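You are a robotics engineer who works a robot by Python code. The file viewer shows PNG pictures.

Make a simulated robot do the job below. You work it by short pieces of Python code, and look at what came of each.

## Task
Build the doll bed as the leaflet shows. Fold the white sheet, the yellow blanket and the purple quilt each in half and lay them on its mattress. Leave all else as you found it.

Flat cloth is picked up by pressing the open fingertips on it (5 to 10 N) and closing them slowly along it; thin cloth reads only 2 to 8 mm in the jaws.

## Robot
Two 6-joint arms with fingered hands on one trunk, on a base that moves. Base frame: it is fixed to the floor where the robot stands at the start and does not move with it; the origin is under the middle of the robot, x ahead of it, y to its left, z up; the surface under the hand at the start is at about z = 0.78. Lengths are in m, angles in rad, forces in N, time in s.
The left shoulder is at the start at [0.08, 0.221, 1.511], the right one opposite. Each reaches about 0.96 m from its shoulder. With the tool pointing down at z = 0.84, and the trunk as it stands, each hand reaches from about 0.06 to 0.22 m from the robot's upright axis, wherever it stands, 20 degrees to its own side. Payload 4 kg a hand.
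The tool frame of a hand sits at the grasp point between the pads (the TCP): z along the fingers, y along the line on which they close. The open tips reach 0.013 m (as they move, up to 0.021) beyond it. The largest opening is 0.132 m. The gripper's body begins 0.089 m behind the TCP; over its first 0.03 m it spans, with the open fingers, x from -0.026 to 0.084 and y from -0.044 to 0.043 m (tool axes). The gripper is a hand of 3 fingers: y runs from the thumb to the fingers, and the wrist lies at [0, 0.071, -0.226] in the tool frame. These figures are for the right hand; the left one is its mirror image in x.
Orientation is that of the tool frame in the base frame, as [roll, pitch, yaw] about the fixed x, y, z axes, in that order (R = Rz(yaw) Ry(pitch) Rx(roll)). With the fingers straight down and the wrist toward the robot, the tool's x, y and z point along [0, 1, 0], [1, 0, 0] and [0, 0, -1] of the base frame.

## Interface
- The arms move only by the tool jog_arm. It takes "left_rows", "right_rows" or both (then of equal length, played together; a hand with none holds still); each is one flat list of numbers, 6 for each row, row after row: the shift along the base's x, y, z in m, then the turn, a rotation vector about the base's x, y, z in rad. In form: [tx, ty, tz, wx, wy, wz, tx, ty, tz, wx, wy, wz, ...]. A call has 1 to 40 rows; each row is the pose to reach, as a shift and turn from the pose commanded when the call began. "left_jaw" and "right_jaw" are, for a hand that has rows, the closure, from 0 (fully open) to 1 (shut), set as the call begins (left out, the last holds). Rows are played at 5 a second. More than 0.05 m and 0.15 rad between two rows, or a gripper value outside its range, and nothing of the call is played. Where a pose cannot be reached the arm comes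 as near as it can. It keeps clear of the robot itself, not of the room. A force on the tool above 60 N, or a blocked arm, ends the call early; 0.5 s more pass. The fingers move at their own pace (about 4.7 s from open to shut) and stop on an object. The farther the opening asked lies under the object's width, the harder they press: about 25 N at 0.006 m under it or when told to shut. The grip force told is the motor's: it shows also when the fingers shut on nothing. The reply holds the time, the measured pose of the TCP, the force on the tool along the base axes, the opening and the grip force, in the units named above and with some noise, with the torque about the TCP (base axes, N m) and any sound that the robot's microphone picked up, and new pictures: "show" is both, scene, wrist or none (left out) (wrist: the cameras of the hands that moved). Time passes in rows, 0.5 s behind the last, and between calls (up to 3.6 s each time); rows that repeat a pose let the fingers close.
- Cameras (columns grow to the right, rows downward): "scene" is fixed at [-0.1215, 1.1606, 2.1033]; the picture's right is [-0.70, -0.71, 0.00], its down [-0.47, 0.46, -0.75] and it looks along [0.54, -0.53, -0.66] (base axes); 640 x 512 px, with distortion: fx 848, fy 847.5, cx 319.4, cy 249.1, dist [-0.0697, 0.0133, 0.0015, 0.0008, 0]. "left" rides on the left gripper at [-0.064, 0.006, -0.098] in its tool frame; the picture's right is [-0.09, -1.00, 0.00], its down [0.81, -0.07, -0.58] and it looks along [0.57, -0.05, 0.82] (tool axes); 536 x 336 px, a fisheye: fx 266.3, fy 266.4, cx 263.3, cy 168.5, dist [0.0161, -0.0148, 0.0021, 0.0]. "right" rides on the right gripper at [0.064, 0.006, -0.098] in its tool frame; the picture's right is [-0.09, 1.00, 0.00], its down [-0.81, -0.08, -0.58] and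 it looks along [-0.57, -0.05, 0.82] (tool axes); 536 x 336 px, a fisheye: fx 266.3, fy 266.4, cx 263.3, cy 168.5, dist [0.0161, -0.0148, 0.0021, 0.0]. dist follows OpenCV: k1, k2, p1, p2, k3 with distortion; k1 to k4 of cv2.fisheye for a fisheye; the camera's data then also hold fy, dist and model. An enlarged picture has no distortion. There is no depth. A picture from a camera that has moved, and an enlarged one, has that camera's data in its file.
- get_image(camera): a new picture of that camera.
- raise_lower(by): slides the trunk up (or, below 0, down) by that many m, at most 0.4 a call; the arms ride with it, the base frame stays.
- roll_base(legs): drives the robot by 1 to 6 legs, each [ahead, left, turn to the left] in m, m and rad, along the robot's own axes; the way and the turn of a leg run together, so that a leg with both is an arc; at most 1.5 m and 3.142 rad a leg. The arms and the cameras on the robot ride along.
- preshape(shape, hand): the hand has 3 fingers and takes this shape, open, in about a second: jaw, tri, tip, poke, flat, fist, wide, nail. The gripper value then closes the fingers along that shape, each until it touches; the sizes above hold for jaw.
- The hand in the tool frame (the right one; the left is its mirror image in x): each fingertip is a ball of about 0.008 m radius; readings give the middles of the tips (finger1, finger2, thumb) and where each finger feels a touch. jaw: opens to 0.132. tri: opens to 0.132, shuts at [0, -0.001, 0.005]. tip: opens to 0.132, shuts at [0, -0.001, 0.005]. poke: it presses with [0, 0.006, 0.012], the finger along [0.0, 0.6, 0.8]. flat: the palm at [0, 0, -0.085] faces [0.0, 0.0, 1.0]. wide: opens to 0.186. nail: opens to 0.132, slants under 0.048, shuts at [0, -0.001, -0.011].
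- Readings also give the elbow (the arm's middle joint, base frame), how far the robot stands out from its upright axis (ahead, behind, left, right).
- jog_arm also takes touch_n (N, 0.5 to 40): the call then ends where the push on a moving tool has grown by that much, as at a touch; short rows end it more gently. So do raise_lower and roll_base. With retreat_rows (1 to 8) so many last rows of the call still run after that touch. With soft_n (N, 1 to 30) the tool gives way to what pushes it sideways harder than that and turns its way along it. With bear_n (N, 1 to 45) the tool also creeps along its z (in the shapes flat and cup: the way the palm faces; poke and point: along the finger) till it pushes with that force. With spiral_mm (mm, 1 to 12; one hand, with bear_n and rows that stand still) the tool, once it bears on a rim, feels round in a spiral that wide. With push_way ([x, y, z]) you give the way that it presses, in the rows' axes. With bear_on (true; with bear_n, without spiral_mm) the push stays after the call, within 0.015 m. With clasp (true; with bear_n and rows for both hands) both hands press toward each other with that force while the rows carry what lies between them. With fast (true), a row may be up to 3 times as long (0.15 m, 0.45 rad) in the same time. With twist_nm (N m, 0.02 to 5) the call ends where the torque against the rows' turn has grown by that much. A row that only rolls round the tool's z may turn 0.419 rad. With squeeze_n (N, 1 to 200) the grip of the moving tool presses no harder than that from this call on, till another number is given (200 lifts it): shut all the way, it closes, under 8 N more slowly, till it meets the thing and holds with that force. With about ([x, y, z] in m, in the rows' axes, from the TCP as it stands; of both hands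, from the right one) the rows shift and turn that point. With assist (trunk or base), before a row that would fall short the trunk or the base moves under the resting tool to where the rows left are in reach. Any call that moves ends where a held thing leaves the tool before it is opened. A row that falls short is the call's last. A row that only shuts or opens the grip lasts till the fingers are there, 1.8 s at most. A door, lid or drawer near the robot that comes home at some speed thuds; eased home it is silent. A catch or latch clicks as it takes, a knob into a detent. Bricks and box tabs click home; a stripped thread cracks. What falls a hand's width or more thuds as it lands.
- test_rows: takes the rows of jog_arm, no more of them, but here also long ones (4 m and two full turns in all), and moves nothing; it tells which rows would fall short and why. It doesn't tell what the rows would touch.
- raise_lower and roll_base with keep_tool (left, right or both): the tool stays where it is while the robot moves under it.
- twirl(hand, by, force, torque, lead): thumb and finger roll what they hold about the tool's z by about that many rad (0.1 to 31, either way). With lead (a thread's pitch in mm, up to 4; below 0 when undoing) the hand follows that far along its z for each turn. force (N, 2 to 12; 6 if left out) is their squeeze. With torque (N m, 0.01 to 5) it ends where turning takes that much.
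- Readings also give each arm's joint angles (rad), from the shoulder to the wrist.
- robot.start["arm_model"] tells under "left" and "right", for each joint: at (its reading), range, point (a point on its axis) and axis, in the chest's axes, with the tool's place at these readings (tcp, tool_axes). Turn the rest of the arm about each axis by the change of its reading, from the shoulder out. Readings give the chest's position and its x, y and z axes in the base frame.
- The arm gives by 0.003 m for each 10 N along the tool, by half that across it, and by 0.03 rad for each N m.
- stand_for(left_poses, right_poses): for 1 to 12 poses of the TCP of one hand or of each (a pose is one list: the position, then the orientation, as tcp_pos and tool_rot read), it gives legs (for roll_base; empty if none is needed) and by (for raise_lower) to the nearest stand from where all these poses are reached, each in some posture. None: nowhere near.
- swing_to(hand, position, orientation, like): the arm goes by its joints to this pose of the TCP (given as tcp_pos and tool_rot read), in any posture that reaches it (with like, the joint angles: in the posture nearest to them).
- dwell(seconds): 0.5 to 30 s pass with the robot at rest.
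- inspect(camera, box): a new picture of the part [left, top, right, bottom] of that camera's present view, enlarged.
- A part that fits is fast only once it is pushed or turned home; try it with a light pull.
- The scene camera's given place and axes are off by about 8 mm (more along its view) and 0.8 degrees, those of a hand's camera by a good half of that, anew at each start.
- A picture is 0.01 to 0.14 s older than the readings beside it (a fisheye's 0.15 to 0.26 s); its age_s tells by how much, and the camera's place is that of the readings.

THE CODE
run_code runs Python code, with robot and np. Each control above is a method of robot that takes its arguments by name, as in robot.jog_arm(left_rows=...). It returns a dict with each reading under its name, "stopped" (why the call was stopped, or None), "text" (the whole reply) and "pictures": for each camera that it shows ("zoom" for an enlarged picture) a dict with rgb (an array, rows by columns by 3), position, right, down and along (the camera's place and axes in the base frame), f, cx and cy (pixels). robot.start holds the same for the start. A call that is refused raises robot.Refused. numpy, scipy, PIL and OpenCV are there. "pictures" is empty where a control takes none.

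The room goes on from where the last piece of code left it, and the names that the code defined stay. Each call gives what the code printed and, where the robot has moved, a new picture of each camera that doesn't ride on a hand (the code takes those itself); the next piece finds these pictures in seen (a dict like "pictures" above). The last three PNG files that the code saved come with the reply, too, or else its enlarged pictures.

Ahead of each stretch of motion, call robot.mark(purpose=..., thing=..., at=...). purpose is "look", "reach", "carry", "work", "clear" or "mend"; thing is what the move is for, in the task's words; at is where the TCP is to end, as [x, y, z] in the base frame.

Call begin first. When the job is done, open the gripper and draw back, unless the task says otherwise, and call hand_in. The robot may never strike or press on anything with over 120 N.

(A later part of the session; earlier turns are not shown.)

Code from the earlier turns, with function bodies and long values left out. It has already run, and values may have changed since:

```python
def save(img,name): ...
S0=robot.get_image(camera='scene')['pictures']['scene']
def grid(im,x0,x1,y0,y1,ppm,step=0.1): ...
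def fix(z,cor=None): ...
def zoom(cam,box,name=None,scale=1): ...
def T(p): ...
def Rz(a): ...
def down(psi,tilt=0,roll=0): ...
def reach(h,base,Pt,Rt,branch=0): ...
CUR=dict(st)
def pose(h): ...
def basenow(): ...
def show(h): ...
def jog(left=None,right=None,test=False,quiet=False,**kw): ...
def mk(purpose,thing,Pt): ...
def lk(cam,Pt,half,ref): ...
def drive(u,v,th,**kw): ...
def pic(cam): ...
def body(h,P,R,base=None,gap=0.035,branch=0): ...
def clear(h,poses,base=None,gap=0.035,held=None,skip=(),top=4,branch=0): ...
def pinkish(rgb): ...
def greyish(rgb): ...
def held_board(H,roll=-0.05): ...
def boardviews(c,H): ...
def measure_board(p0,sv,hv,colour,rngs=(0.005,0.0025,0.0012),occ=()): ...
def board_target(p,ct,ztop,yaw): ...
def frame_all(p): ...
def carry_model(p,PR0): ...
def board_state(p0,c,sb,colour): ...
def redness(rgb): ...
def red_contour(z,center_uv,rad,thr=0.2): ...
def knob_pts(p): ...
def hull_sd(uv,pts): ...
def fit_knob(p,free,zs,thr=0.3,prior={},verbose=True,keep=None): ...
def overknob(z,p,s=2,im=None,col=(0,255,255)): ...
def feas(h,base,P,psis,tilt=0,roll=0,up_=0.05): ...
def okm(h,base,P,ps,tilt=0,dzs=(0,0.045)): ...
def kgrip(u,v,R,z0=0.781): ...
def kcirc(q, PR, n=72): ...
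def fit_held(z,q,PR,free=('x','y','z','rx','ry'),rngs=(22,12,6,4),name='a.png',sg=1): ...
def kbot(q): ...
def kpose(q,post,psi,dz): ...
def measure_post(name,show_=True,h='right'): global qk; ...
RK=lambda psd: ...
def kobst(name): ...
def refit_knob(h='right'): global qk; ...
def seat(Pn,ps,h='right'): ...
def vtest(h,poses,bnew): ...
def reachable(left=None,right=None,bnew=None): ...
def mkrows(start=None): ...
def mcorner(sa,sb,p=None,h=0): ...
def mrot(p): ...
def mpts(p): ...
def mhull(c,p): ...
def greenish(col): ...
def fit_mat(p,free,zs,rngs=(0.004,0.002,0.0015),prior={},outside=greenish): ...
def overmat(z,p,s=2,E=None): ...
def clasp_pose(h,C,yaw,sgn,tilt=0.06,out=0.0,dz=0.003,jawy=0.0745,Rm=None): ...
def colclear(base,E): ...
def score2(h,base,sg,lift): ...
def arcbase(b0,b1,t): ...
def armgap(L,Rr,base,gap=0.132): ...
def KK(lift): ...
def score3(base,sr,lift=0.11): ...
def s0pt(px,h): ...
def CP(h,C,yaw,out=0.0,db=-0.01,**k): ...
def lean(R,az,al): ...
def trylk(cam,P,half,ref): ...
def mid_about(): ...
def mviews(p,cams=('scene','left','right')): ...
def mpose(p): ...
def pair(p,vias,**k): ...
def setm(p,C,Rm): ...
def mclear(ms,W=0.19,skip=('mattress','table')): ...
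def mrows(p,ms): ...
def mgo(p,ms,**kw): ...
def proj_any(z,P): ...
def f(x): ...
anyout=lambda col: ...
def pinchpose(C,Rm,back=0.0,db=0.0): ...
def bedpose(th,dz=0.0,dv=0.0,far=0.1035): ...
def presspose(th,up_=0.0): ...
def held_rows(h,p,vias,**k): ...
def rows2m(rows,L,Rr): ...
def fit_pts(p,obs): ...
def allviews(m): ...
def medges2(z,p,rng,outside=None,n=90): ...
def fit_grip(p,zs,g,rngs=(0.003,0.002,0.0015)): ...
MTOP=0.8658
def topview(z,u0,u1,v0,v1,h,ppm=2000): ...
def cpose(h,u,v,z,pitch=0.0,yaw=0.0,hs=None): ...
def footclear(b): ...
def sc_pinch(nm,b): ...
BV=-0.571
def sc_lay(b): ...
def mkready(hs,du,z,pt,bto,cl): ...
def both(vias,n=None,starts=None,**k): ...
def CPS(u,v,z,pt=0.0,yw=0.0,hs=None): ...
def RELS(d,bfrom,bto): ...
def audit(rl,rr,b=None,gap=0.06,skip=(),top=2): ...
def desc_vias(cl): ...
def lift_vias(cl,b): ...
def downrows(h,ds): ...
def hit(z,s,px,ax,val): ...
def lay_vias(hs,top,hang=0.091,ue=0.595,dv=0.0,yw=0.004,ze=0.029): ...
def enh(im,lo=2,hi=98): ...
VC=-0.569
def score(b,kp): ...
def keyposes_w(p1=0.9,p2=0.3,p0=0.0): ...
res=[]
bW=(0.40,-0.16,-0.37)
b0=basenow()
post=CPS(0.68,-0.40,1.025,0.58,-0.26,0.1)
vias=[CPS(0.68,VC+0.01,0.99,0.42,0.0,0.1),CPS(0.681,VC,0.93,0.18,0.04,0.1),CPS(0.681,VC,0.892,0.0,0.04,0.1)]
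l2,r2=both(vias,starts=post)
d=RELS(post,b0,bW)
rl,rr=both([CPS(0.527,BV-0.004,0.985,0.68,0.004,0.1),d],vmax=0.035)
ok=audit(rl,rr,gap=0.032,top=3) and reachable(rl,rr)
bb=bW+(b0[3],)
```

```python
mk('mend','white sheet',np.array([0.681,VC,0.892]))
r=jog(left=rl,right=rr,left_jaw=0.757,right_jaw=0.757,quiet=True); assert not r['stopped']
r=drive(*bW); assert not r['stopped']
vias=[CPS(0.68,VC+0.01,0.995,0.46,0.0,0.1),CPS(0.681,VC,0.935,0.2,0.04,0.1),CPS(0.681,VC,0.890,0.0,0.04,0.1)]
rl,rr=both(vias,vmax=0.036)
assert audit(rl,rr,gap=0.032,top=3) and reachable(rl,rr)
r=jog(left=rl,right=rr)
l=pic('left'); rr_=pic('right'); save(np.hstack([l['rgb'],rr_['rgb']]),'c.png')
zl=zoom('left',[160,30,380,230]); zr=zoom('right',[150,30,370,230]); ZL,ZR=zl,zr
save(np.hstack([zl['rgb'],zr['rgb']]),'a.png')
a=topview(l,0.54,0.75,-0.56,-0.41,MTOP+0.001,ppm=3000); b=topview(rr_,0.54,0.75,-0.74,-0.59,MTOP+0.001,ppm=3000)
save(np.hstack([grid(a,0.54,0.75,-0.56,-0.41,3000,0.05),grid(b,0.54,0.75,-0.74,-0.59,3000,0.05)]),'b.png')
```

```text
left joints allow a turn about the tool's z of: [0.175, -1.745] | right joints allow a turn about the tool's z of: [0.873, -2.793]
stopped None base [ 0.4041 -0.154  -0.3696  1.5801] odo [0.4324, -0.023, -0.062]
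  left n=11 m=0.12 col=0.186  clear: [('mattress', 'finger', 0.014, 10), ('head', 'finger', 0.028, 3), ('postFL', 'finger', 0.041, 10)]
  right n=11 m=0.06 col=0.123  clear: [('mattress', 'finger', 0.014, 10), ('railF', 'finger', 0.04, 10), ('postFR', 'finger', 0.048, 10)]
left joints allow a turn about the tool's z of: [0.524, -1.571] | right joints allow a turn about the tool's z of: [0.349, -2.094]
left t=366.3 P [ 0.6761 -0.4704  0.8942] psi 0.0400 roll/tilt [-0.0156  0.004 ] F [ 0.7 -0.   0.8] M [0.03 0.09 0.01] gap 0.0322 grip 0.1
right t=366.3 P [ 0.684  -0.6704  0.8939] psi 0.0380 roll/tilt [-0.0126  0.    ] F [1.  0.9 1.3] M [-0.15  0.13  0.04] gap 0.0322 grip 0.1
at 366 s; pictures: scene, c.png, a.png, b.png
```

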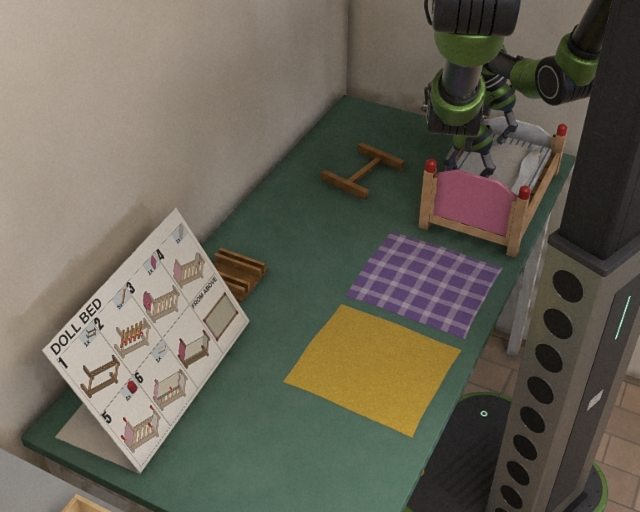

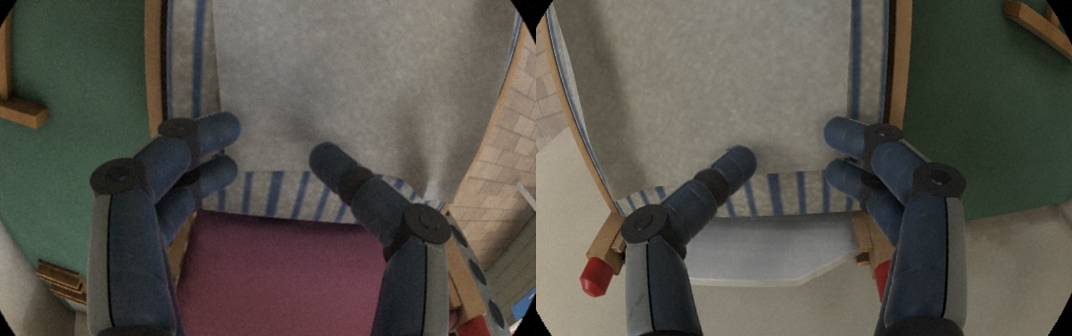

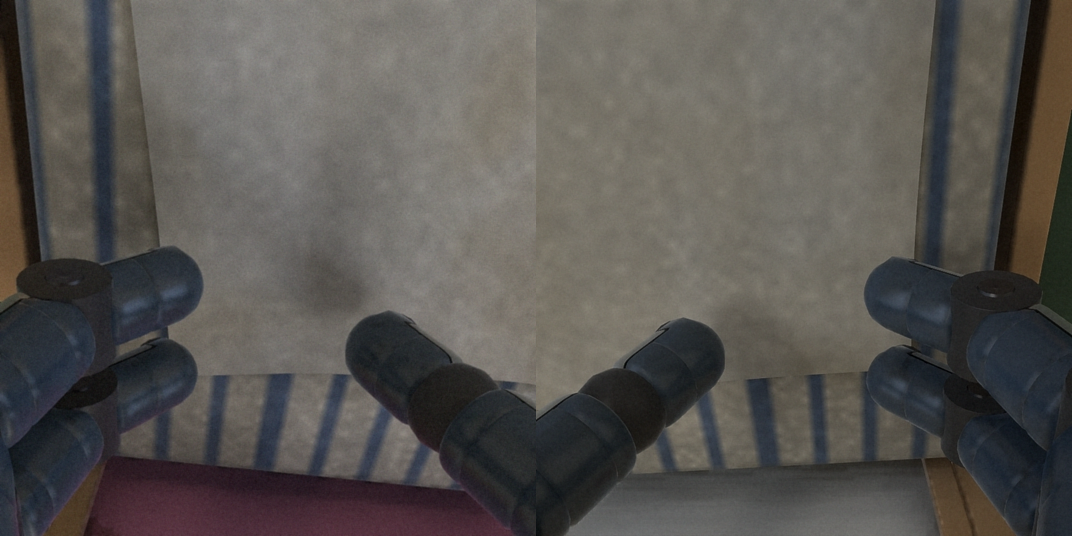

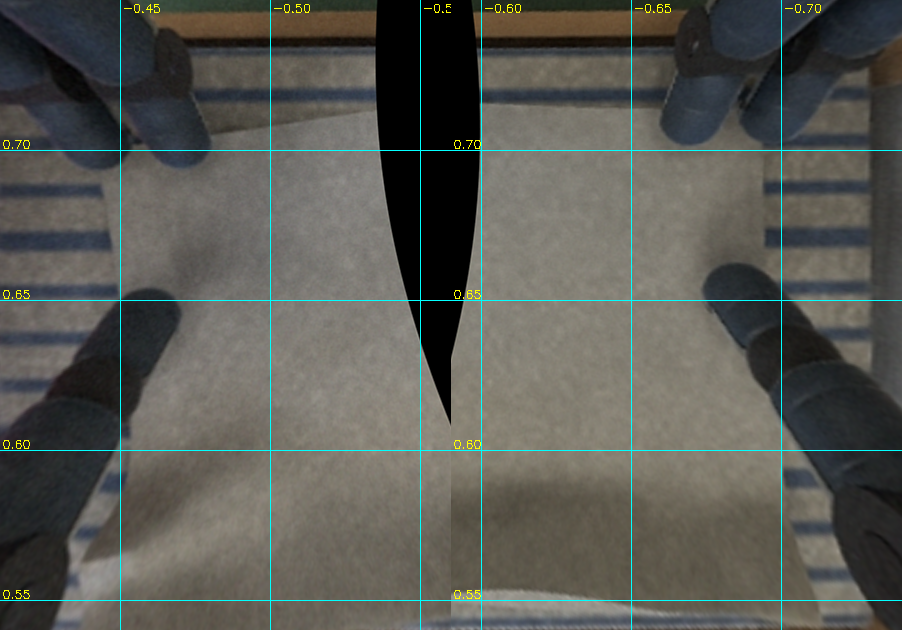

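```python
PL,RL=pose('left'); PR,RR_=pose('right')
RL=Rz(0.06)@down(0,0,-0.008); RR_=Rz(0.02)@down(0,0,-0.008)
ds=[0.005,0.010,0.013,0.014,0.014,0.014]; fr=[0.5,0.9,1,1,1,1]
rl=[(PL+[-0.004*f,0,-d],RL) for d,f in zip(ds,fr)]; rr=[(PR+[-0.001*f,0,-d],RR_) for d,f in zip(ds,fr)]
assert reachable(rl,rr)
mk('mend','white sheet',np.array([0.678,VC,0.879]))
r=jog(left=rl,right=rr,bear_n=5)
print(r['text'])
zl=zoom('left',[160,60,380,230]); zr=zoom('right',[150,60,370,230]); ZL,ZR=zl,zr
save(np.hstack([zl['rgb'],zr['rgb']]),'a.png')
```

```text
left_mean force: [0.24, 0.08, 1.62] | right_mean force: [-0.01, 0.71, 4.19] | right_touch: [-, -, [0.0001, -0.0276, 0.014]] | left joints allow a turn about the tool's z of: [0.524, -1.571] | right joints allow a turn about the tool's z of: [3.84, -2.269]
left t=367.7 P [ 0.672  -0.4701  0.8834] psi 0.0580 roll/tilt [-0.0066  0.002 ] F [0.6 0.5 1.9] M [-0.03  0.02  0.01] gap 0.0322 grip 0.2
right t=367.7 P [ 0.6836 -0.6705  0.8822] psi 0.0210 roll/tilt [-0.0136  0.    ] F [0.1 0.6 4.9] M [-0.13  0.01  0.02] gap 0.0325 grip 0.1
time_s: 367.7
left_tcp_pos: [0.7827, -0.2449, 0.8834]
left_tool_rot: [3.135, -0.002, 1.936]
left_wrist_force: [0.4, 0.7, 1.9]
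left_mean force: [0.24, 0.08, 1.62]
left_ft_torque: [-0.03, 0.01, 0.01]
left_finger_gap: 0.0322
left_finger_force: 0.2
left_shape: jaw
left_fingertips: [[-0.0123, 0.0239, 0.0049], [0.0117, 0.0241, 0.0058], [0.0002, -0.0246, 0.0045]]
left_joint angles: [-0.85, 0.49, 0.0, 0.717, 0.658, -1.468, 1.119]
left_elbow: [0.658, 0.023, 1.267]
right_tcp_pos: [0.8543, -0.4324, 0.8822]
right_tool_rot: [3.128, 0.0, 1.899]
right_wrist_force: [-0.1, 0.6, 4.9]
right_mean force: [-0.01, 0.71, 4.19]
right_ft_torque: [-0.13, -0.03, 0.02]
right_finger_gap: 0.0325
right_finger_force: 0.1
right_shape: jaw
right_fingertips: [[0.0122, 0.0241, 0.0046], [-0.0122, 0.024, 0.0055], [-0.0003, -0.0262, 0.0039]]
right_touch: [-, -, [0.0001, -0.0276, 0.014]]
right_joint angles: [0.302, 0.218, 0.0, 1.131, -0.436, -1.878, -0.712]
right_elbow: [0.613, -0.294, 1.222]
left joints allow a turn about the tool's z of: [0.524, -1.571]
right joints allow a turn about the tool's z of: [3.84, -2.269]
trunk travel left (down, up): [-0.833, 0.007]
robot x, y, heading: [0.4324, -0.0231, -0.062]
stands out: [0.57, 0.29, 0.32, 0.42]
chest position: [0.4386, -0.0278, 1.5802]
chest axes: [[0.998, -0.0625, -0.0017], [0.0625, 0.998, 0.0009], [0.0016, -0.001, 1.0]]
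at 368 s; pictures: scene, a.png
```

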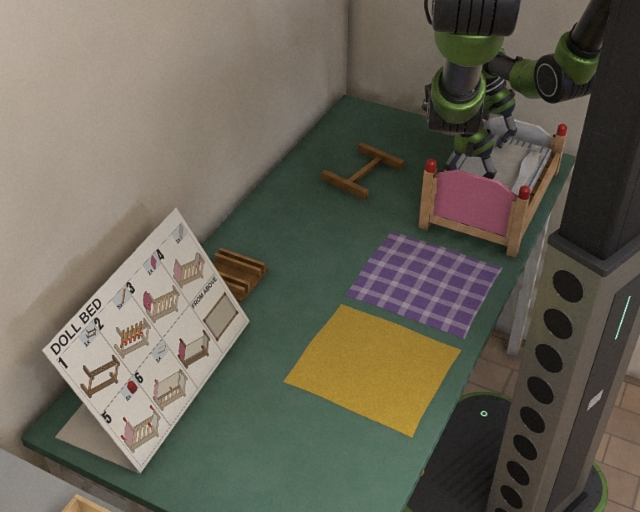

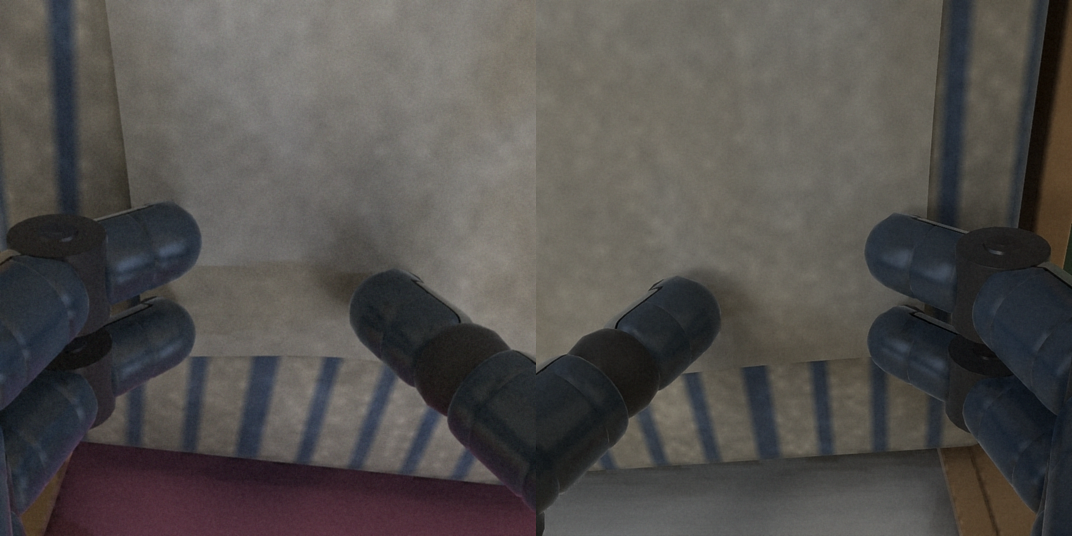

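```python
PL,RL=pose('left'); PR,RR_=pose('right')
RL=Rz(0.06)@down(0,0,0.025); RR_=Rz(0.02)@down(0,0,0.025)
rl=[(PL-[0,0,0.002],RL)]*5; rr=[(PR-[0,0,0.002],RR_)]*5
assert reachable(rl,rr)
r=jog(left=rl,right=rr,bear_n=6)
for h in ('left','right'): print(CUR[h+'_fingertips'],r.get(h+'_touch'))
zl=zoom('left',[160,60,380,230]); zr=zoom('right',[150,60,370,230]); ZL,ZR=zl,zr
save(np.hstack([zl['rgb'],zr['rgb']]),'a.png')
```

```text
left_mean force: [0.22, 2.69, 6.57] | right_mean force: [0.26, 0.61, 7.66] | left joints allow a turn about the tool's z of: [0.349, -1.571] | right joints allow a turn about the tool's z of: [3.84, -2.269]
left t=369.1 P [ 0.6727 -0.4708  0.8833] psi 0.0650 roll/tilt [ 0.0246 -0.003 ] F [1.1 2.5 6.5] M [-0.05 -0.03  0.06] gap 0.0325 grip 0.1
right t=369.1 P [ 0.6836 -0.6707  0.8829] psi 0.0190 roll/tilt [ 0.0196 -0.    ] F [0.2 0.6 7.3] M [-0.04 -0.16  0.  ] gap 0.0322 grip 0.0
[[-0.0124, 0.0228, 0.005], [0.0117, 0.0241, 0.0058], [0.0002, -0.0246, 0.0045]] None
[[0.0122, 0.0241, 0.0046], [-0.0122, 0.024, 0.0055], [0.0, -0.0255, 0.0043]] None
at 369 s; pictures: scene, a.png
```

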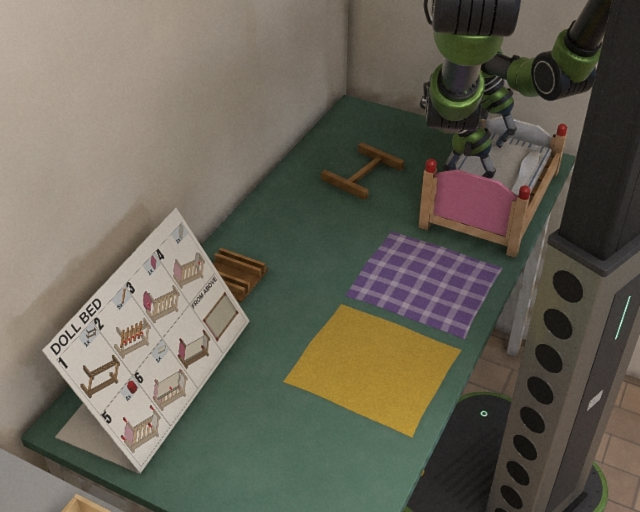

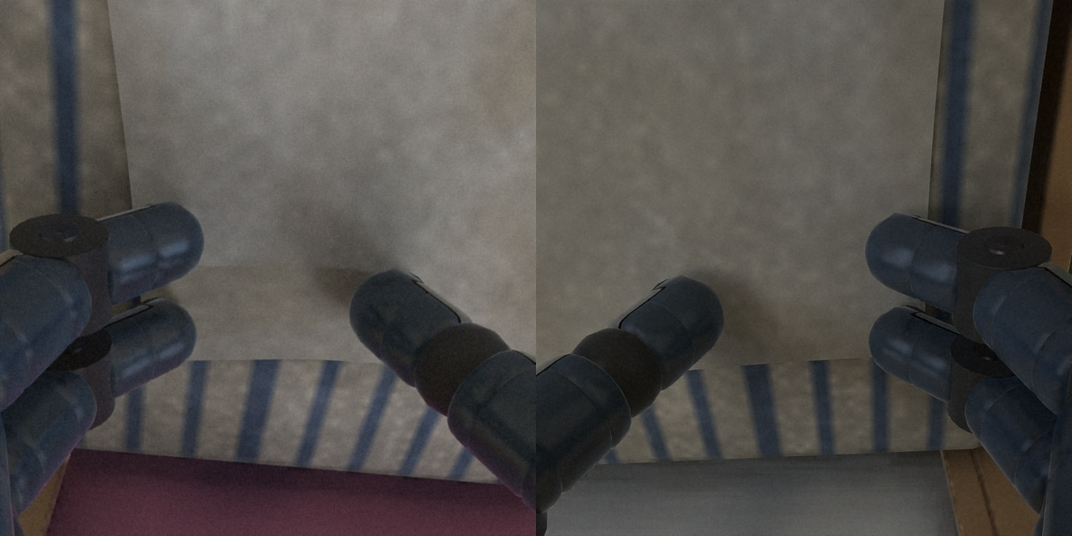

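```python
PL,RL=pose('left'); PR,RR_=pose('right')
RL=Rz(0.06)@down(0,0,0.014); RR_=Rz(0.02)@down(0,0,0.024)
rl=[(PL-[0,0,0.0005],RL)]*8; rr=[(PR-[0,0,0.0005],RR_)]*8
r=jog(left=rl,right=rr,bear_n=8,left_jaw=1.0,right_jaw=1.0)
for h in ('left','right'): print(CUR[h+'_fingertips'],r.get(h+'_touch'))
zl=zoom('left',[160,40,380,230]); zr=zoom('right',[150,40,370,230]); ZL,ZR=zl,zr
save(np.hstack([zl['rgb'],zr['rgb']]),'a.png')
z=lk('scene',np.array([0.66,-0.57,0.88]),0.12,S0); save(z['rgb'],'b.png')
```

```text
left_mean force: [2.72, 0.98, 8.22] | right_mean force: [2.55, 1.3, 8.2] | left joints allow a turn about the tool's z of: [0.349, -1.571] | right joints allow a turn about the tool's z of: [3.84, -2.269]
left t=371.7 P [ 0.6737 -0.4724  0.8833] psi 0.0590 roll/tilt [ 0.0136 -0.004 ] F [ 2.2 -1.   7.5] M [ 0.07 -0.12  0.03] gap 0.0 grip 24.8
right t=371.7 P [ 0.6844 -0.6709  0.8832] psi 0.0190 roll/tilt [ 0.0266 -0.    ] F [1.1 0.9 9.8] M [ 0.   -0.09  0.02] gap 0.0 grip 25.2
[[-0.0119, 0.0103, 0.0061], [0.0115, 0.0097, 0.0042], [0.0001, -0.0056, 0.0042]] None
[[0.0117, 0.0097, 0.0057], [-0.0117, 0.0091, 0.0066], [-0.0008, -0.0045, 0.0044]] None
at 372 s; pictures: scene, a.png, b.png
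```

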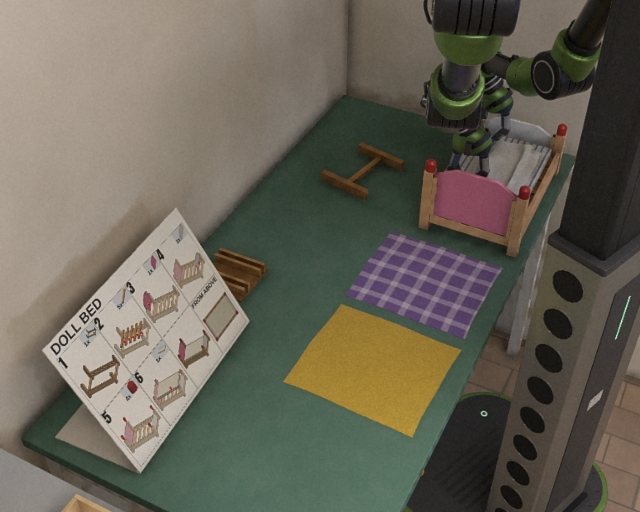

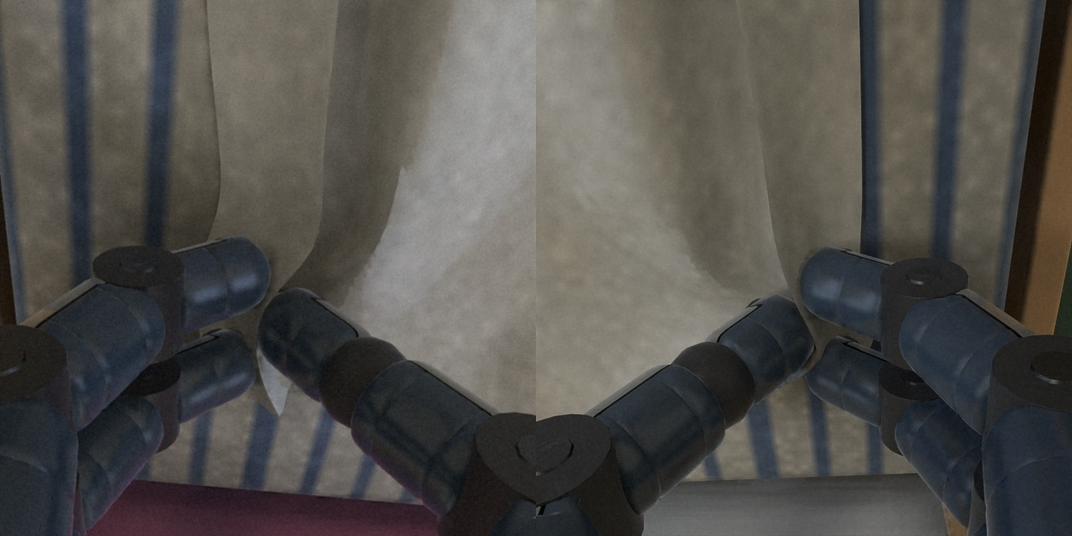

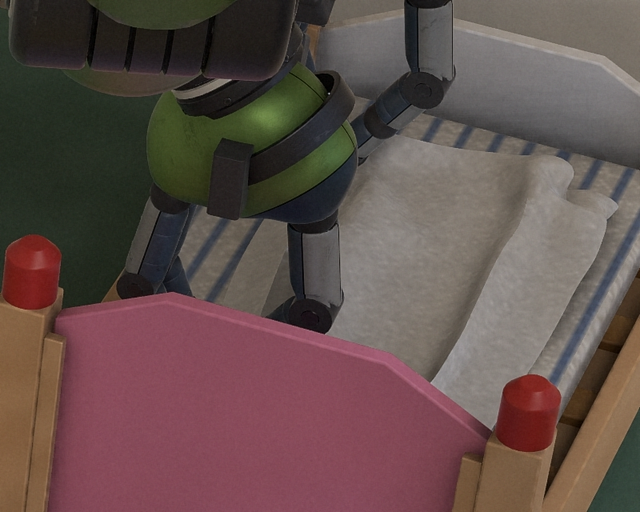

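```python
HW=0.0994; VC=-0.5715
rl,rr=both([CPS(0.679,VC,0.895,0.03,0.05,HW),CPS(0.682,VC,0.925,0.16,0.04,HW)],vmax=0.016)
assert audit(rl,rr,gap=0.0,top=2) and reachable(rl,rr)
mk('mend','white sheet',np.array([0.735,VC,1.125]))
r=jog(left=rl,right=rr)
l=pic('left'); rr_=pic('right'); save(np.hstack([l['rgb'],rr_['rgb']]),'c.png')
z=lk('scene',np.array([0.66,-0.57,0.90]),0.13,S0); save(z['rgb'],'b.png')
```

```text
left n=5 m=0.32 col=0.242  clear: [('mattress', 'finger', 0.007, 0), ('postFL', 'finger', 0.044, 0)]
  right n=5 m=0.09 col=0.267  clear: [('mattress', 'finger', 0.007, 0), ('postFR', 'finger', 0.045, 0)]
left joints allow a turn about the tool's z of: [0.873, -1.571] | right joints allow a turn about the tool's z of: [0.175, -2.094]
left t=373.4 P [ 0.6757 -0.4708  0.9268] psi 0.0385 roll/tilt [-0.1726  0.003 ] F [ 0.2 -1.7  0. ] M [-0.01  0.03  0.  ] gap 0.0 grip 25.0
right t=373.4 P [ 0.6831 -0.6698  0.926 ] psi 0.0435 roll/tilt [-0.1606  0.003 ] F [-0.2  1.8  0.2] M [0. 0. 0.] gap 0.0 grip 25.2
at 373 s; pictures: scene, c.png, b.png
```

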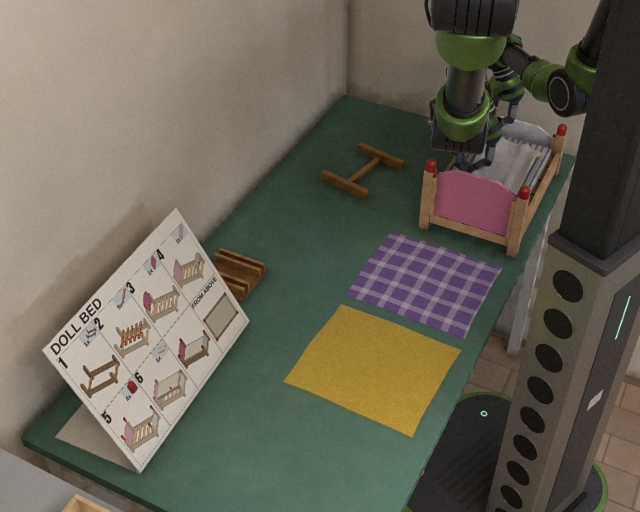

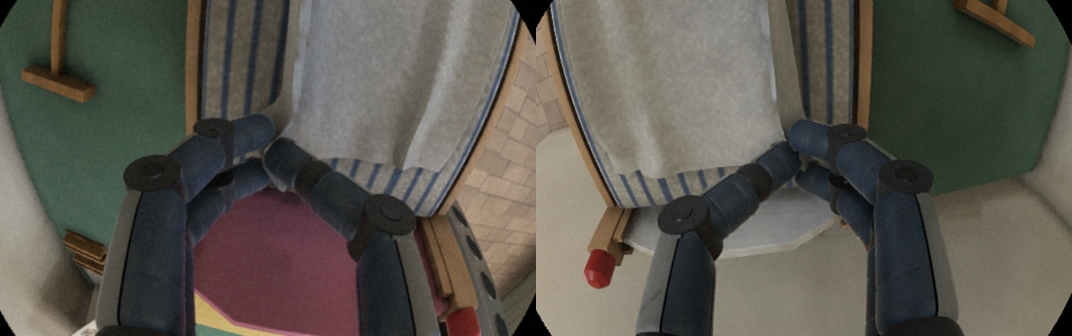

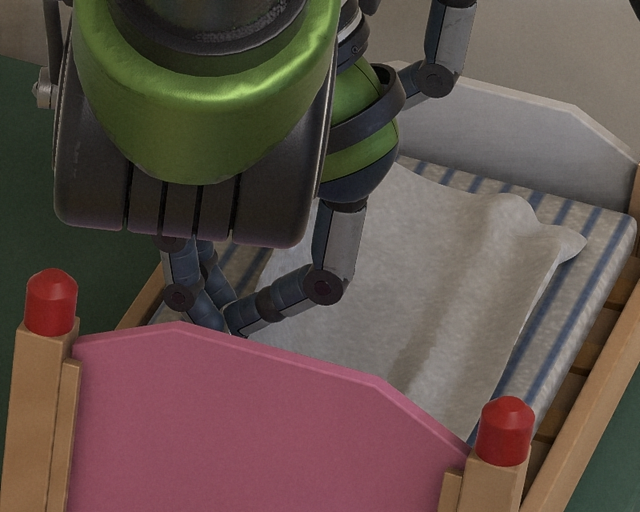

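```python
HW=0.0985
rl,rr=both([CPS(0.695,VC,1.0,0.5,0.025,HW),CPS(0.72,VC,1.08,0.8,0.01,HW),CPS(0.735,VC,1.135,0.95,0.005,HW)],vmax=0.026)
assert audit(rl,rr,gap=0.0,top=2) and reachable(rl,rr)
print(min(armgap(a,c,basenow(),0.0) for a,c in zip(rl,rr)))
r=jog(left=rl,right=rr)
l=pic('left'); rr_=pic('right'); save(np.hstack([l['rgb'],rr_['rgb']]),'c.png')
z=lk('scene',np.array([0.70,-0.57,0.98]),0.19,S0); save(z['rgb'],'b.png'); ZS=z
```

```text
left n=11 m=0.10 col=0.196  clear: [('postFL', 'finger', 0.047, 0), ('mattress', 'finger', 0.052, 0)]
  right n=11 m=0.09 col=0.203  clear: [('mattress', 'finger', 0.051, 0), ('postFR', 'finger', 0.057, 0)]
0.016991822899974474
left joints allow a turn about the tool's z of: [0.175, -1.571] | right joints allow a turn about the tool's z of: [0.175, -1.92]
left t=377.0 P [ 0.7304 -0.4719  1.1374] psi 0.0036 roll/tilt [-0.9566  0.0016] F [-0.4 -2.2 -2.7] M [ 0.03 -0.34  0.07] gap 0.0 grip 24.9
right t=377.0 P [ 0.7328 -0.6696  1.1373] psi 0.0000 roll/tilt [-0.9616  0.    ] F [-1.4  0.1  0.9] M [0.09 0.   0.2 ] gap 0.0 grip 24.8
at 378 s; pictures: scene, c.png, b.png
```

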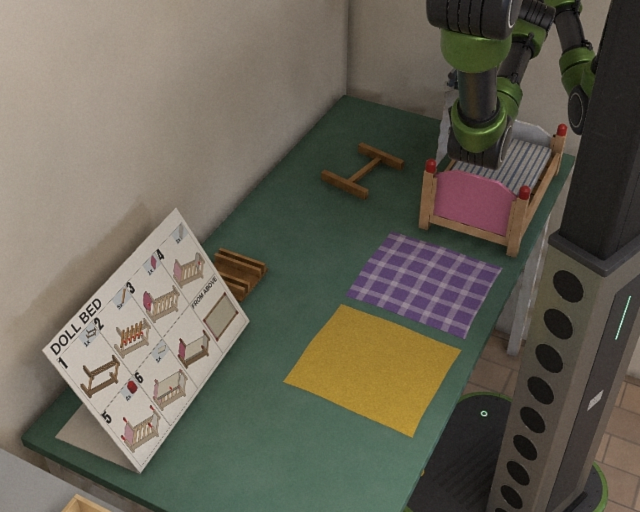

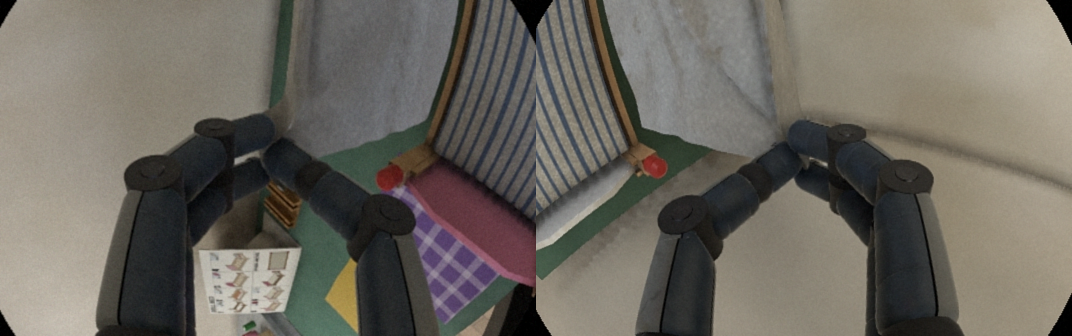

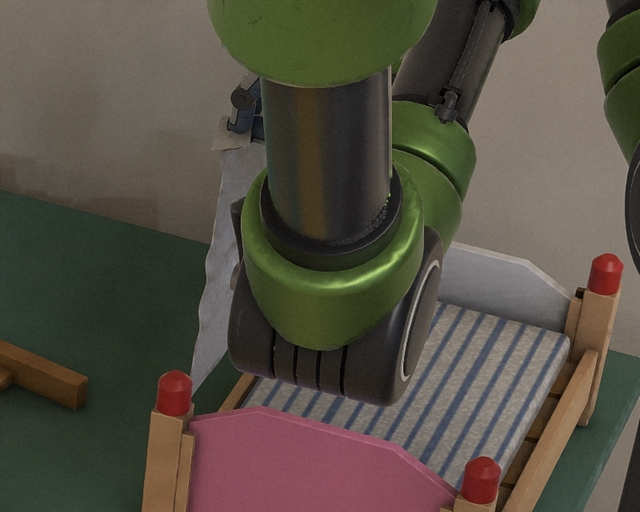

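```python
def ray(z,px):
    a=hit(z,1,px,2,0.0); o=T(fix(z)['position']); d=a-o; return o,d/np.linalg.norm(d)
def tri(*obs):
    Am=np.zeros((3,3)); bv=np.zeros(3); rs=[ray(z,p) for z,p in obs]
    for o,d in rs: M=np.eye(3)-np.outer(d,d); Am+=M; bv+=M@o
    X=np.linalg.solve(Am,bv); return np.round(X,4),[round(float(np.linalg.norm(np.cross(X-o,d))),4) for o,d in rs]
ZL=zoom('left',[380,0,500,170]); ZR=zoom('right',[30,0,150,170]); ZS=lk('scene',np.array([0.745,-0.45,0.93]),0.07,S0)
save(np.hstack([ZL['rgb'],ZR['rgb']]),'a.png'); save(ZS['rgb'],'b.png')
```

```text
at 379 s; pictures: a.png, b.png
```

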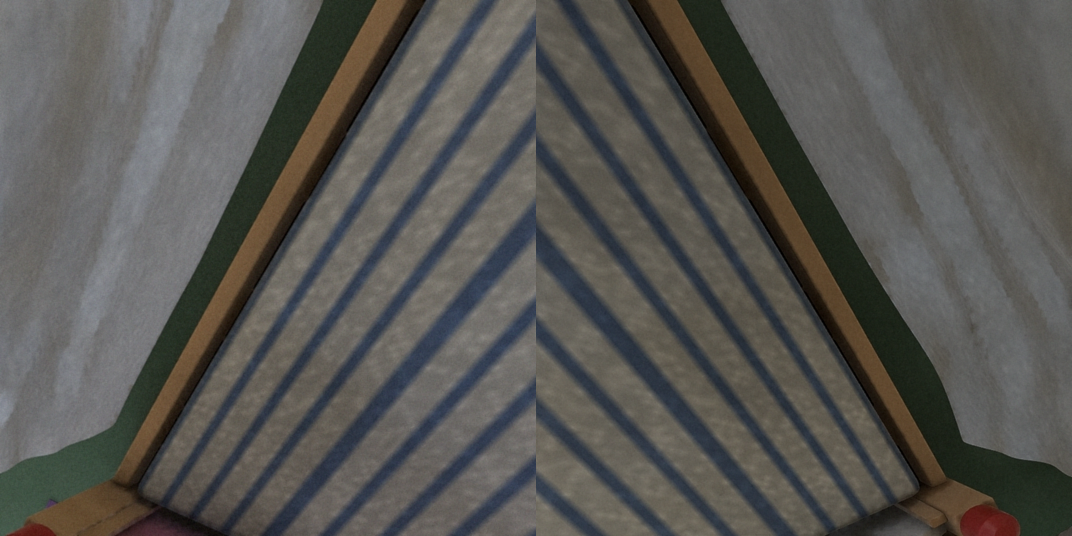

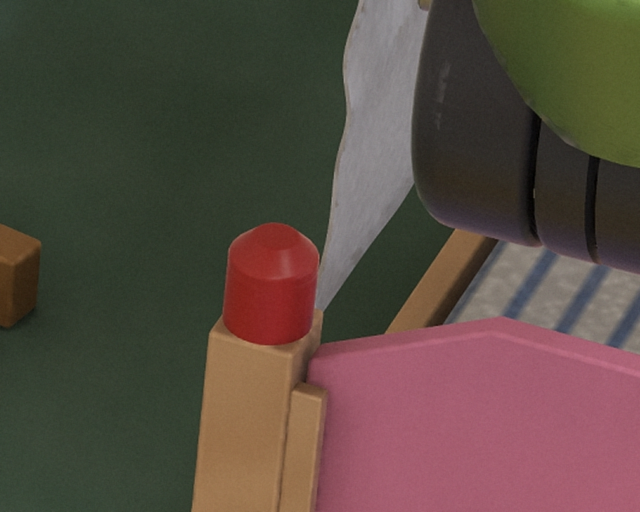

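```python
print(tri((ZL,(115,427)),(ZS,(314,320))))
for z in (0.89,0.90,0.91,0.92): print(z,np.round(hit(ZL,1,(115,427),2,z),3),np.round(hit(ZL,1,(322,0),2,z),3),np.round(hit(ZR,1,(963-536,442),2,z),3),np.round(hit(ZR,1,(722-536,0),2,z),3))
```

```text
(array([ 0.7472, -0.451 ,  0.908 ]), [0.0001, 0.0001])
0.89 [ 0.753 -0.446  0.89 ] [ 0.759 -0.615  0.89 ] [ 0.761 -0.706  0.89 ] [ 0.755 -0.526  0.89 ]
0.9 [ 0.75  -0.449  0.9  ] [ 0.756 -0.613  0.9  ] [ 0.757 -0.702  0.9  ] [ 0.752 -0.528  0.9  ]
0.91 [ 0.747 -0.452  0.91 ] [ 0.753 -0.61   0.91 ] [ 0.754 -0.699  0.91 ] [ 0.749 -0.53   0.91 ]
0.92 [ 0.744 -0.455  0.92 ] [ 0.749 -0.608  0.92 ] [ 0.751 -0.696  0.92 ] [ 0.745 -0.533  0.92 ]
at 379 s; pictures: none, as the robot has not moved
```

```python
VC=-0.569
rl,rr=both([CPS(0.714,VC,1.098,0.86,0.005,HW),CPS(0.68,VC,1.081,0.79,0.005,HW),CPS(0.635,VC,1.040,0.58,0.005,HW),CPS(0.555,VC,0.958,0.18,0.005,HW)],vmax=0.018)
assert audit(rl,rr,gap=0.0,top=3) and reachable(rl,rr)
print(min(armgap(a,c,basenow(),0.0) for a,c in zip(rl,rr)))
mk('mend','white sheet',np.array([0.555,VC,0.96]))
r=jog(left=rl,right=rr)
l=pic('left'); rr_=pic('right'); save(np.hstack([l['rgb'],rr_['rgb']]),'c.png')
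z=lk('scene',np.array([0.64,-0.57,0.90]),0.15,S0); save(z['rgb'],'b.png'); ZS=z
```

```text
left n=17 m=0.11 col=0.186  clear: [('postNL', 'finger', 0.052, 16), ('head', 'finger', 0.053, 16), ('mattress', 'finger', 0.081, 16)]
  right n=17 m=0.07 col=0.175  clear: [('postNR', 'finger', 0.061, 16), ('foot', 'finger', 0.075, 16), ('mattress', 'finger', 0.081, 16)]
0.0036949084414901814
left joints allow a turn about the tool's z of: [0.349, -1.222] | right joints allow a turn about the tool's z of: [0.175, -1.745]
left t=383.1 P [ 0.554  -0.4701  0.9623] psi 0.0070 roll/tilt [-0.1956  0.    ] F [ 0.8 -1.   1.1] M [-0.05  0.11  0.01] gap 0.0 grip 25.0
right t=383.1 P [ 0.5543 -0.6673  0.963 ] psi 0.0086 roll/tilt [-0.1936  0.002 ] F [0.1 1.9 1.1] M [-0.07  0.    0.02] gap 0.0 grip 25.2
at 383 s; pictures: scene, c.png, b.png
```

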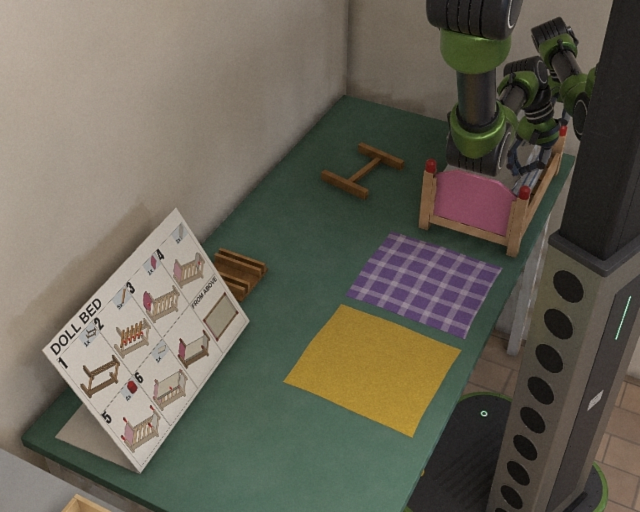

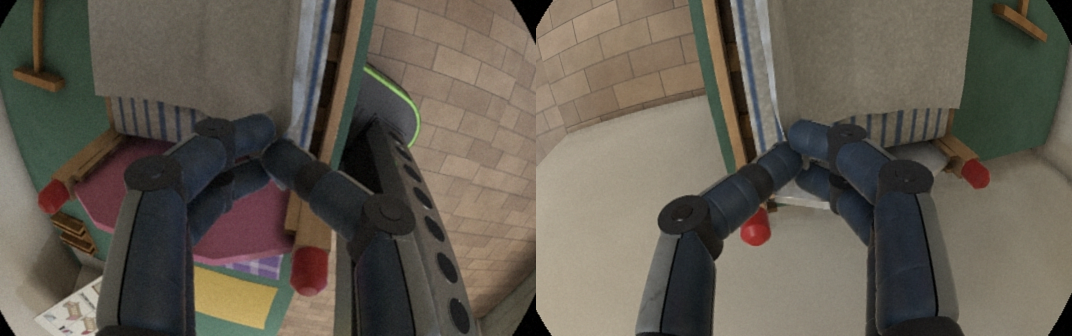

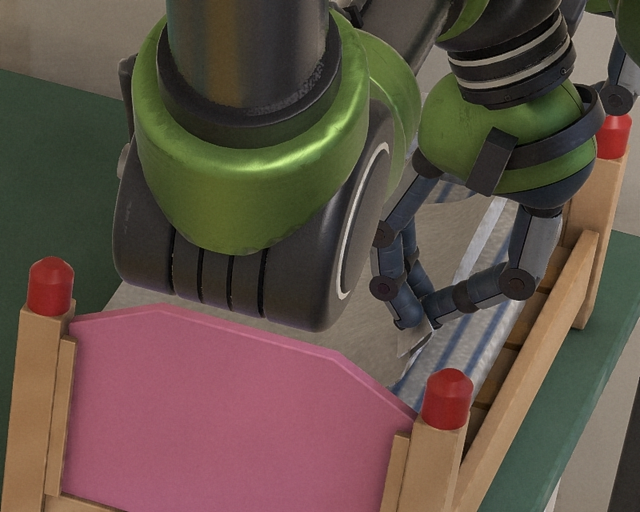

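```python
a=topview(l,0.52,0.80,-0.58,-0.41,MTOP+0.001,ppm=2500); b=topview(rr_,0.52,0.80,-0.74,-0.57,MTOP+0.001,ppm=2500)
save(np.hstack([grid(a,0.52,0.80,-0.58,-0.41,2500,0.05),grid(b,0.52,0.80,-0.74,-0.57,2500,0.05)]),'b.png')
ZL=zoom('left',[70,0,270,150]); ZR=zoom('right',[260,0,460,150]); save(np.hstack([ZL['rgb'],ZR['rgb']]),'a.png')
def armgap2(L,Rr,base,gap=0.0):
    bl=body('left',*L,base,gap); br=body('right',*Rr,base,gap)
    a=np.array([x[1] for x in bl]); c=np.array([x[1] for x in br]); ra=np.array([x[2] for x in bl]); rc=np.array([x[2] for x in br])
    D=np.linalg.norm(a[:,None]-c[None],axis=2)-ra[:,None]-rc[None]; i,j=np.unravel_index(D.argmin(),D.shape); return round(float(D.min()),3),bl[i][0],br[j][0]
print([armgap2(a,c,basenow()) for a,c in zip(rl,rr)][-6:])
```

```text
[(0.004, 'wrist', 'fore'), (0.004, 'wrist', 'fore'), (0.004, 'wrist', 'fore'), (0.005, 'wrist', 'fore'), (0.006, 'wrist', 'fore'), (0.006, 'wrist', 'fore')]
at 383 s; pictures: b.png, a.png
```

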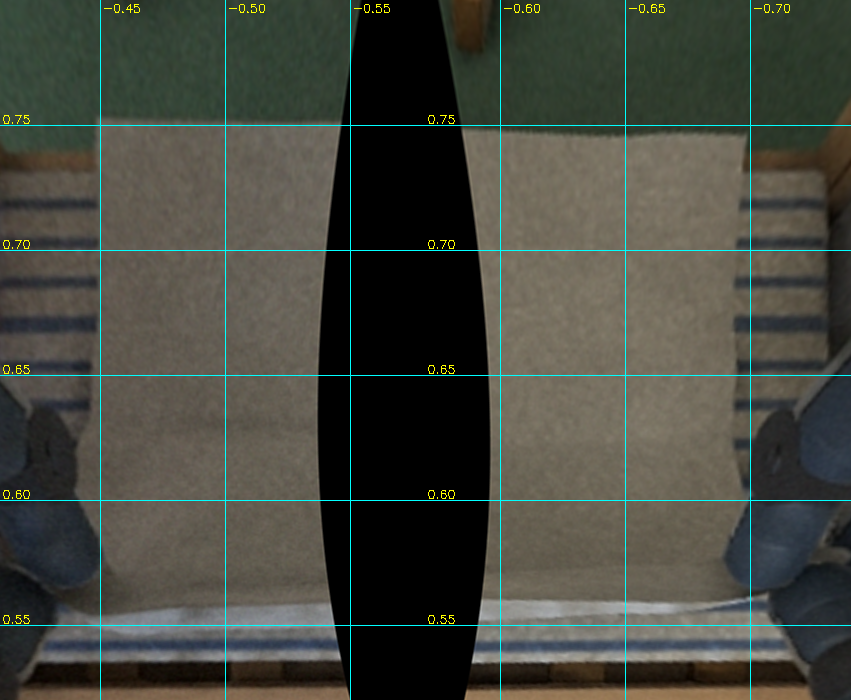

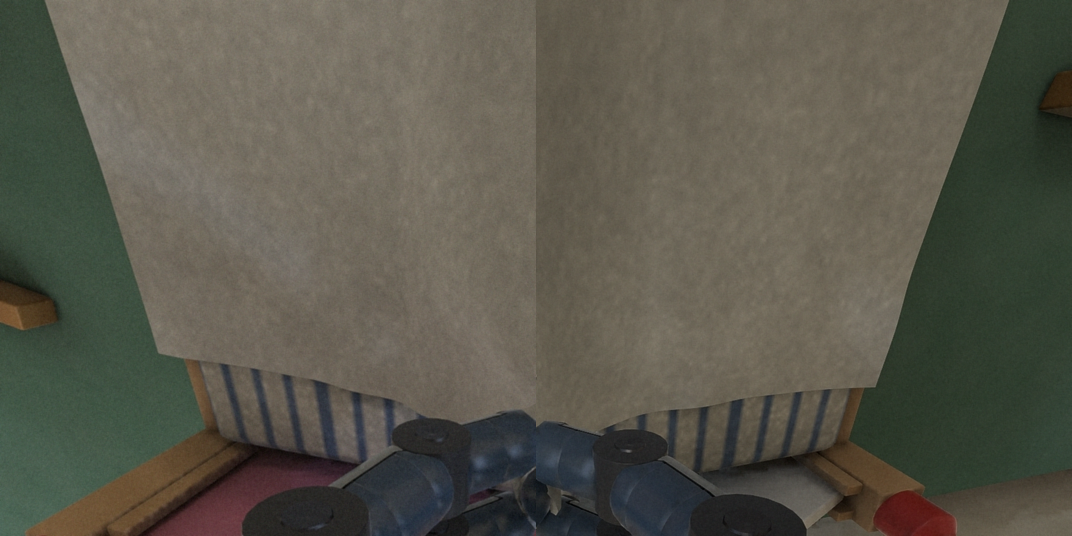

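```python
bn=basenow()
for u,z in ((0.555,0.958),(0.52,0.962),(0.53,0.975),(0.51,0.95),(0.57,0.94),(0.62,0.905),(0.66,0.885)):
    o=[]
    for pt in (0,0.1,0.2,0.35,0.5,0.65):
        k=CPS(u,VC,z,pt,0.005,HW); rs=[reach(h,bn,*k[h]) for h in k]
        o.append((pt,armgap2(k['left'],k['right'],bn)[0],round(float(min(r_[1] for r_ in rs)),2),round(float(min(colclear(bn,r_[2]) for r_ in rs)),2)))
    print(u,z,o)
```

```text
0.555 0.958 [(0, 0.017, -0.03, 0.2), (0.1, 0.013, 0.03, 0.19), (0.2, 0.004, 0.1, 0.18), (0.35, -0.012, 0.2, 0.16), (0.5, -0.032, 0.3, 0.14), (0.65, -0.052, 0.39, 0.13)]
0.52 0.962 [(0, 0.009, 0.01, 0.18), (0.1, -0.0, 0.07, 0.17), (0.2, -0.011, 0.13, 0.16), (0.35, -0.032, 0.23, 0.14), (0.5, -0.054, 0.32, 0.13), (0.65, -0.075, 0.39, 0.13)]
0.53 0.975 [(0, 0.012, -0.04, 0.19), (0.1, 0.004, 0.02, 0.18), (0.2, -0.006, 0.08, 0.16), (0.35, -0.026, 0.18, 0.15), (0.5, -0.048, 0.27, 0.14), (0.65, -0.07, 0.35, 0.13)]
0.51 0.95 [(0, 0.006, 0.05, 0.18), (0.1, -0.004, 0.11, 0.17), (0.2, -0.017, 0.18, 0.15), (0.35, -0.038, 0.27, 0.14), (0.5, -0.059, 0.36, 0.13), (0.65, -0.076, 0.4, 0.13)]
0.57 0.94 [(0, 0.017, -0.0, 0.21), (0.1, 0.017, 0.06, 0.2), (0.2, 0.01, 0.13, 0.18), (0.35, -0.004, 0.24, 0.17), (0.5, -0.022, 0.34, 0.15), (0.65, -0.04, 0.44, 0.14)]
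0.62 0.905 [(0, 0.017, 0.05, 0.24), (0.1, 0.017, 0.11, 0.23), (0.2, 0.017, 0.18, 0.22), (0.35, 0.017, 0.3, 0.2), (0.5, 0.005, 0.41, 0.18), (0.65, -0.006, 0.53, 0.16)]
0.66 0.885 [(0, 0.017, 0.1, 0.27), (0.1, 0.017, 0.16, 0.25), (0.2, 0.017, 0.22, 0.24), (0.35, 0.017, 0.34, 0.22), (0.5, 0.017, 0.46, 0.2), (0.65, 0.012, 0.53, 0.19)]
at 383 s; pictures: none, as the robot has not moved
```

```python
bn=basenow(); bt=(bn[0]-0.041,bn[1],bn[2])
for u,z,pt in ((0.57,0.94,0.12),(0.62,0.905,0.05),(0.66,0.885,0.0),(0.68,0.879,-0.03)):
    k=CPS(u,VC,z,pt,0.005,HW); bb=bt+(bn[3],); rs=[reach(h,bb,*k[h]) for h in k]
    print(u,armgap2(k['left'],k['right'],bb),round(float(min(r_[1] for r_ in rs)),2))
mk('mend','white sheet',np.array([0.513,VC,0.962]))
r=drive(*bt); show('left'); show('right')
def tv2(u0=0.52,u1=0.78,h=None,ppm=2500,name='b.png'):
    h=MTOP+0.002 if h is None else h
    l=pic('left'); r_=pic('right')
    a=topview(l,u0,u1,-0.58,-0.41,h,ppm=ppm); b=topview(r_,u0,u1,-0.74,-0.57,h,ppm=ppm)
    save(np.hstack([grid(a,u0,u1,-0.58,-0.41,ppm,0.05),grid(b,u0,u1,-0.74,-0.57,ppm,0.05)]),name)
    save(np.hstack([l['rgb'],r_['rgb']]),'c.png'); return l,r_
l,rr_=tv2()
```

```text
0.57 (0.017, 'cam', 'cam') 0.04
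0.62 (0.017, 'cam', 'cam') 0.07
0.66 (0.017, 'cam', 'cam') 0.11
0.68 (0.017, 'cam', 'cam') -0.11
stopped None base [ 0.3638 -0.1577 -0.3687  1.5801] odo [0.3959, -0.0398, -0.059]
left t=384.9 P [ 0.5154 -0.4705  0.9625] psi 0.0070 roll/tilt [-0.1936 -0.    ] F [ 0.7 -1.5  0.8] M [0.02 0.08 0.  ] gap 0.0 grip 24.9
right t=384.9 P [ 0.5152 -0.6674  0.9629] psi 0.0106 roll/tilt [-0.1916  0.002 ] F [-0.4  1.3  0.5] M [-0.01 -0.08  0.03] gap 0.0 grip 24.7
at 385 s; pictures: scene, b.png, c.png
```

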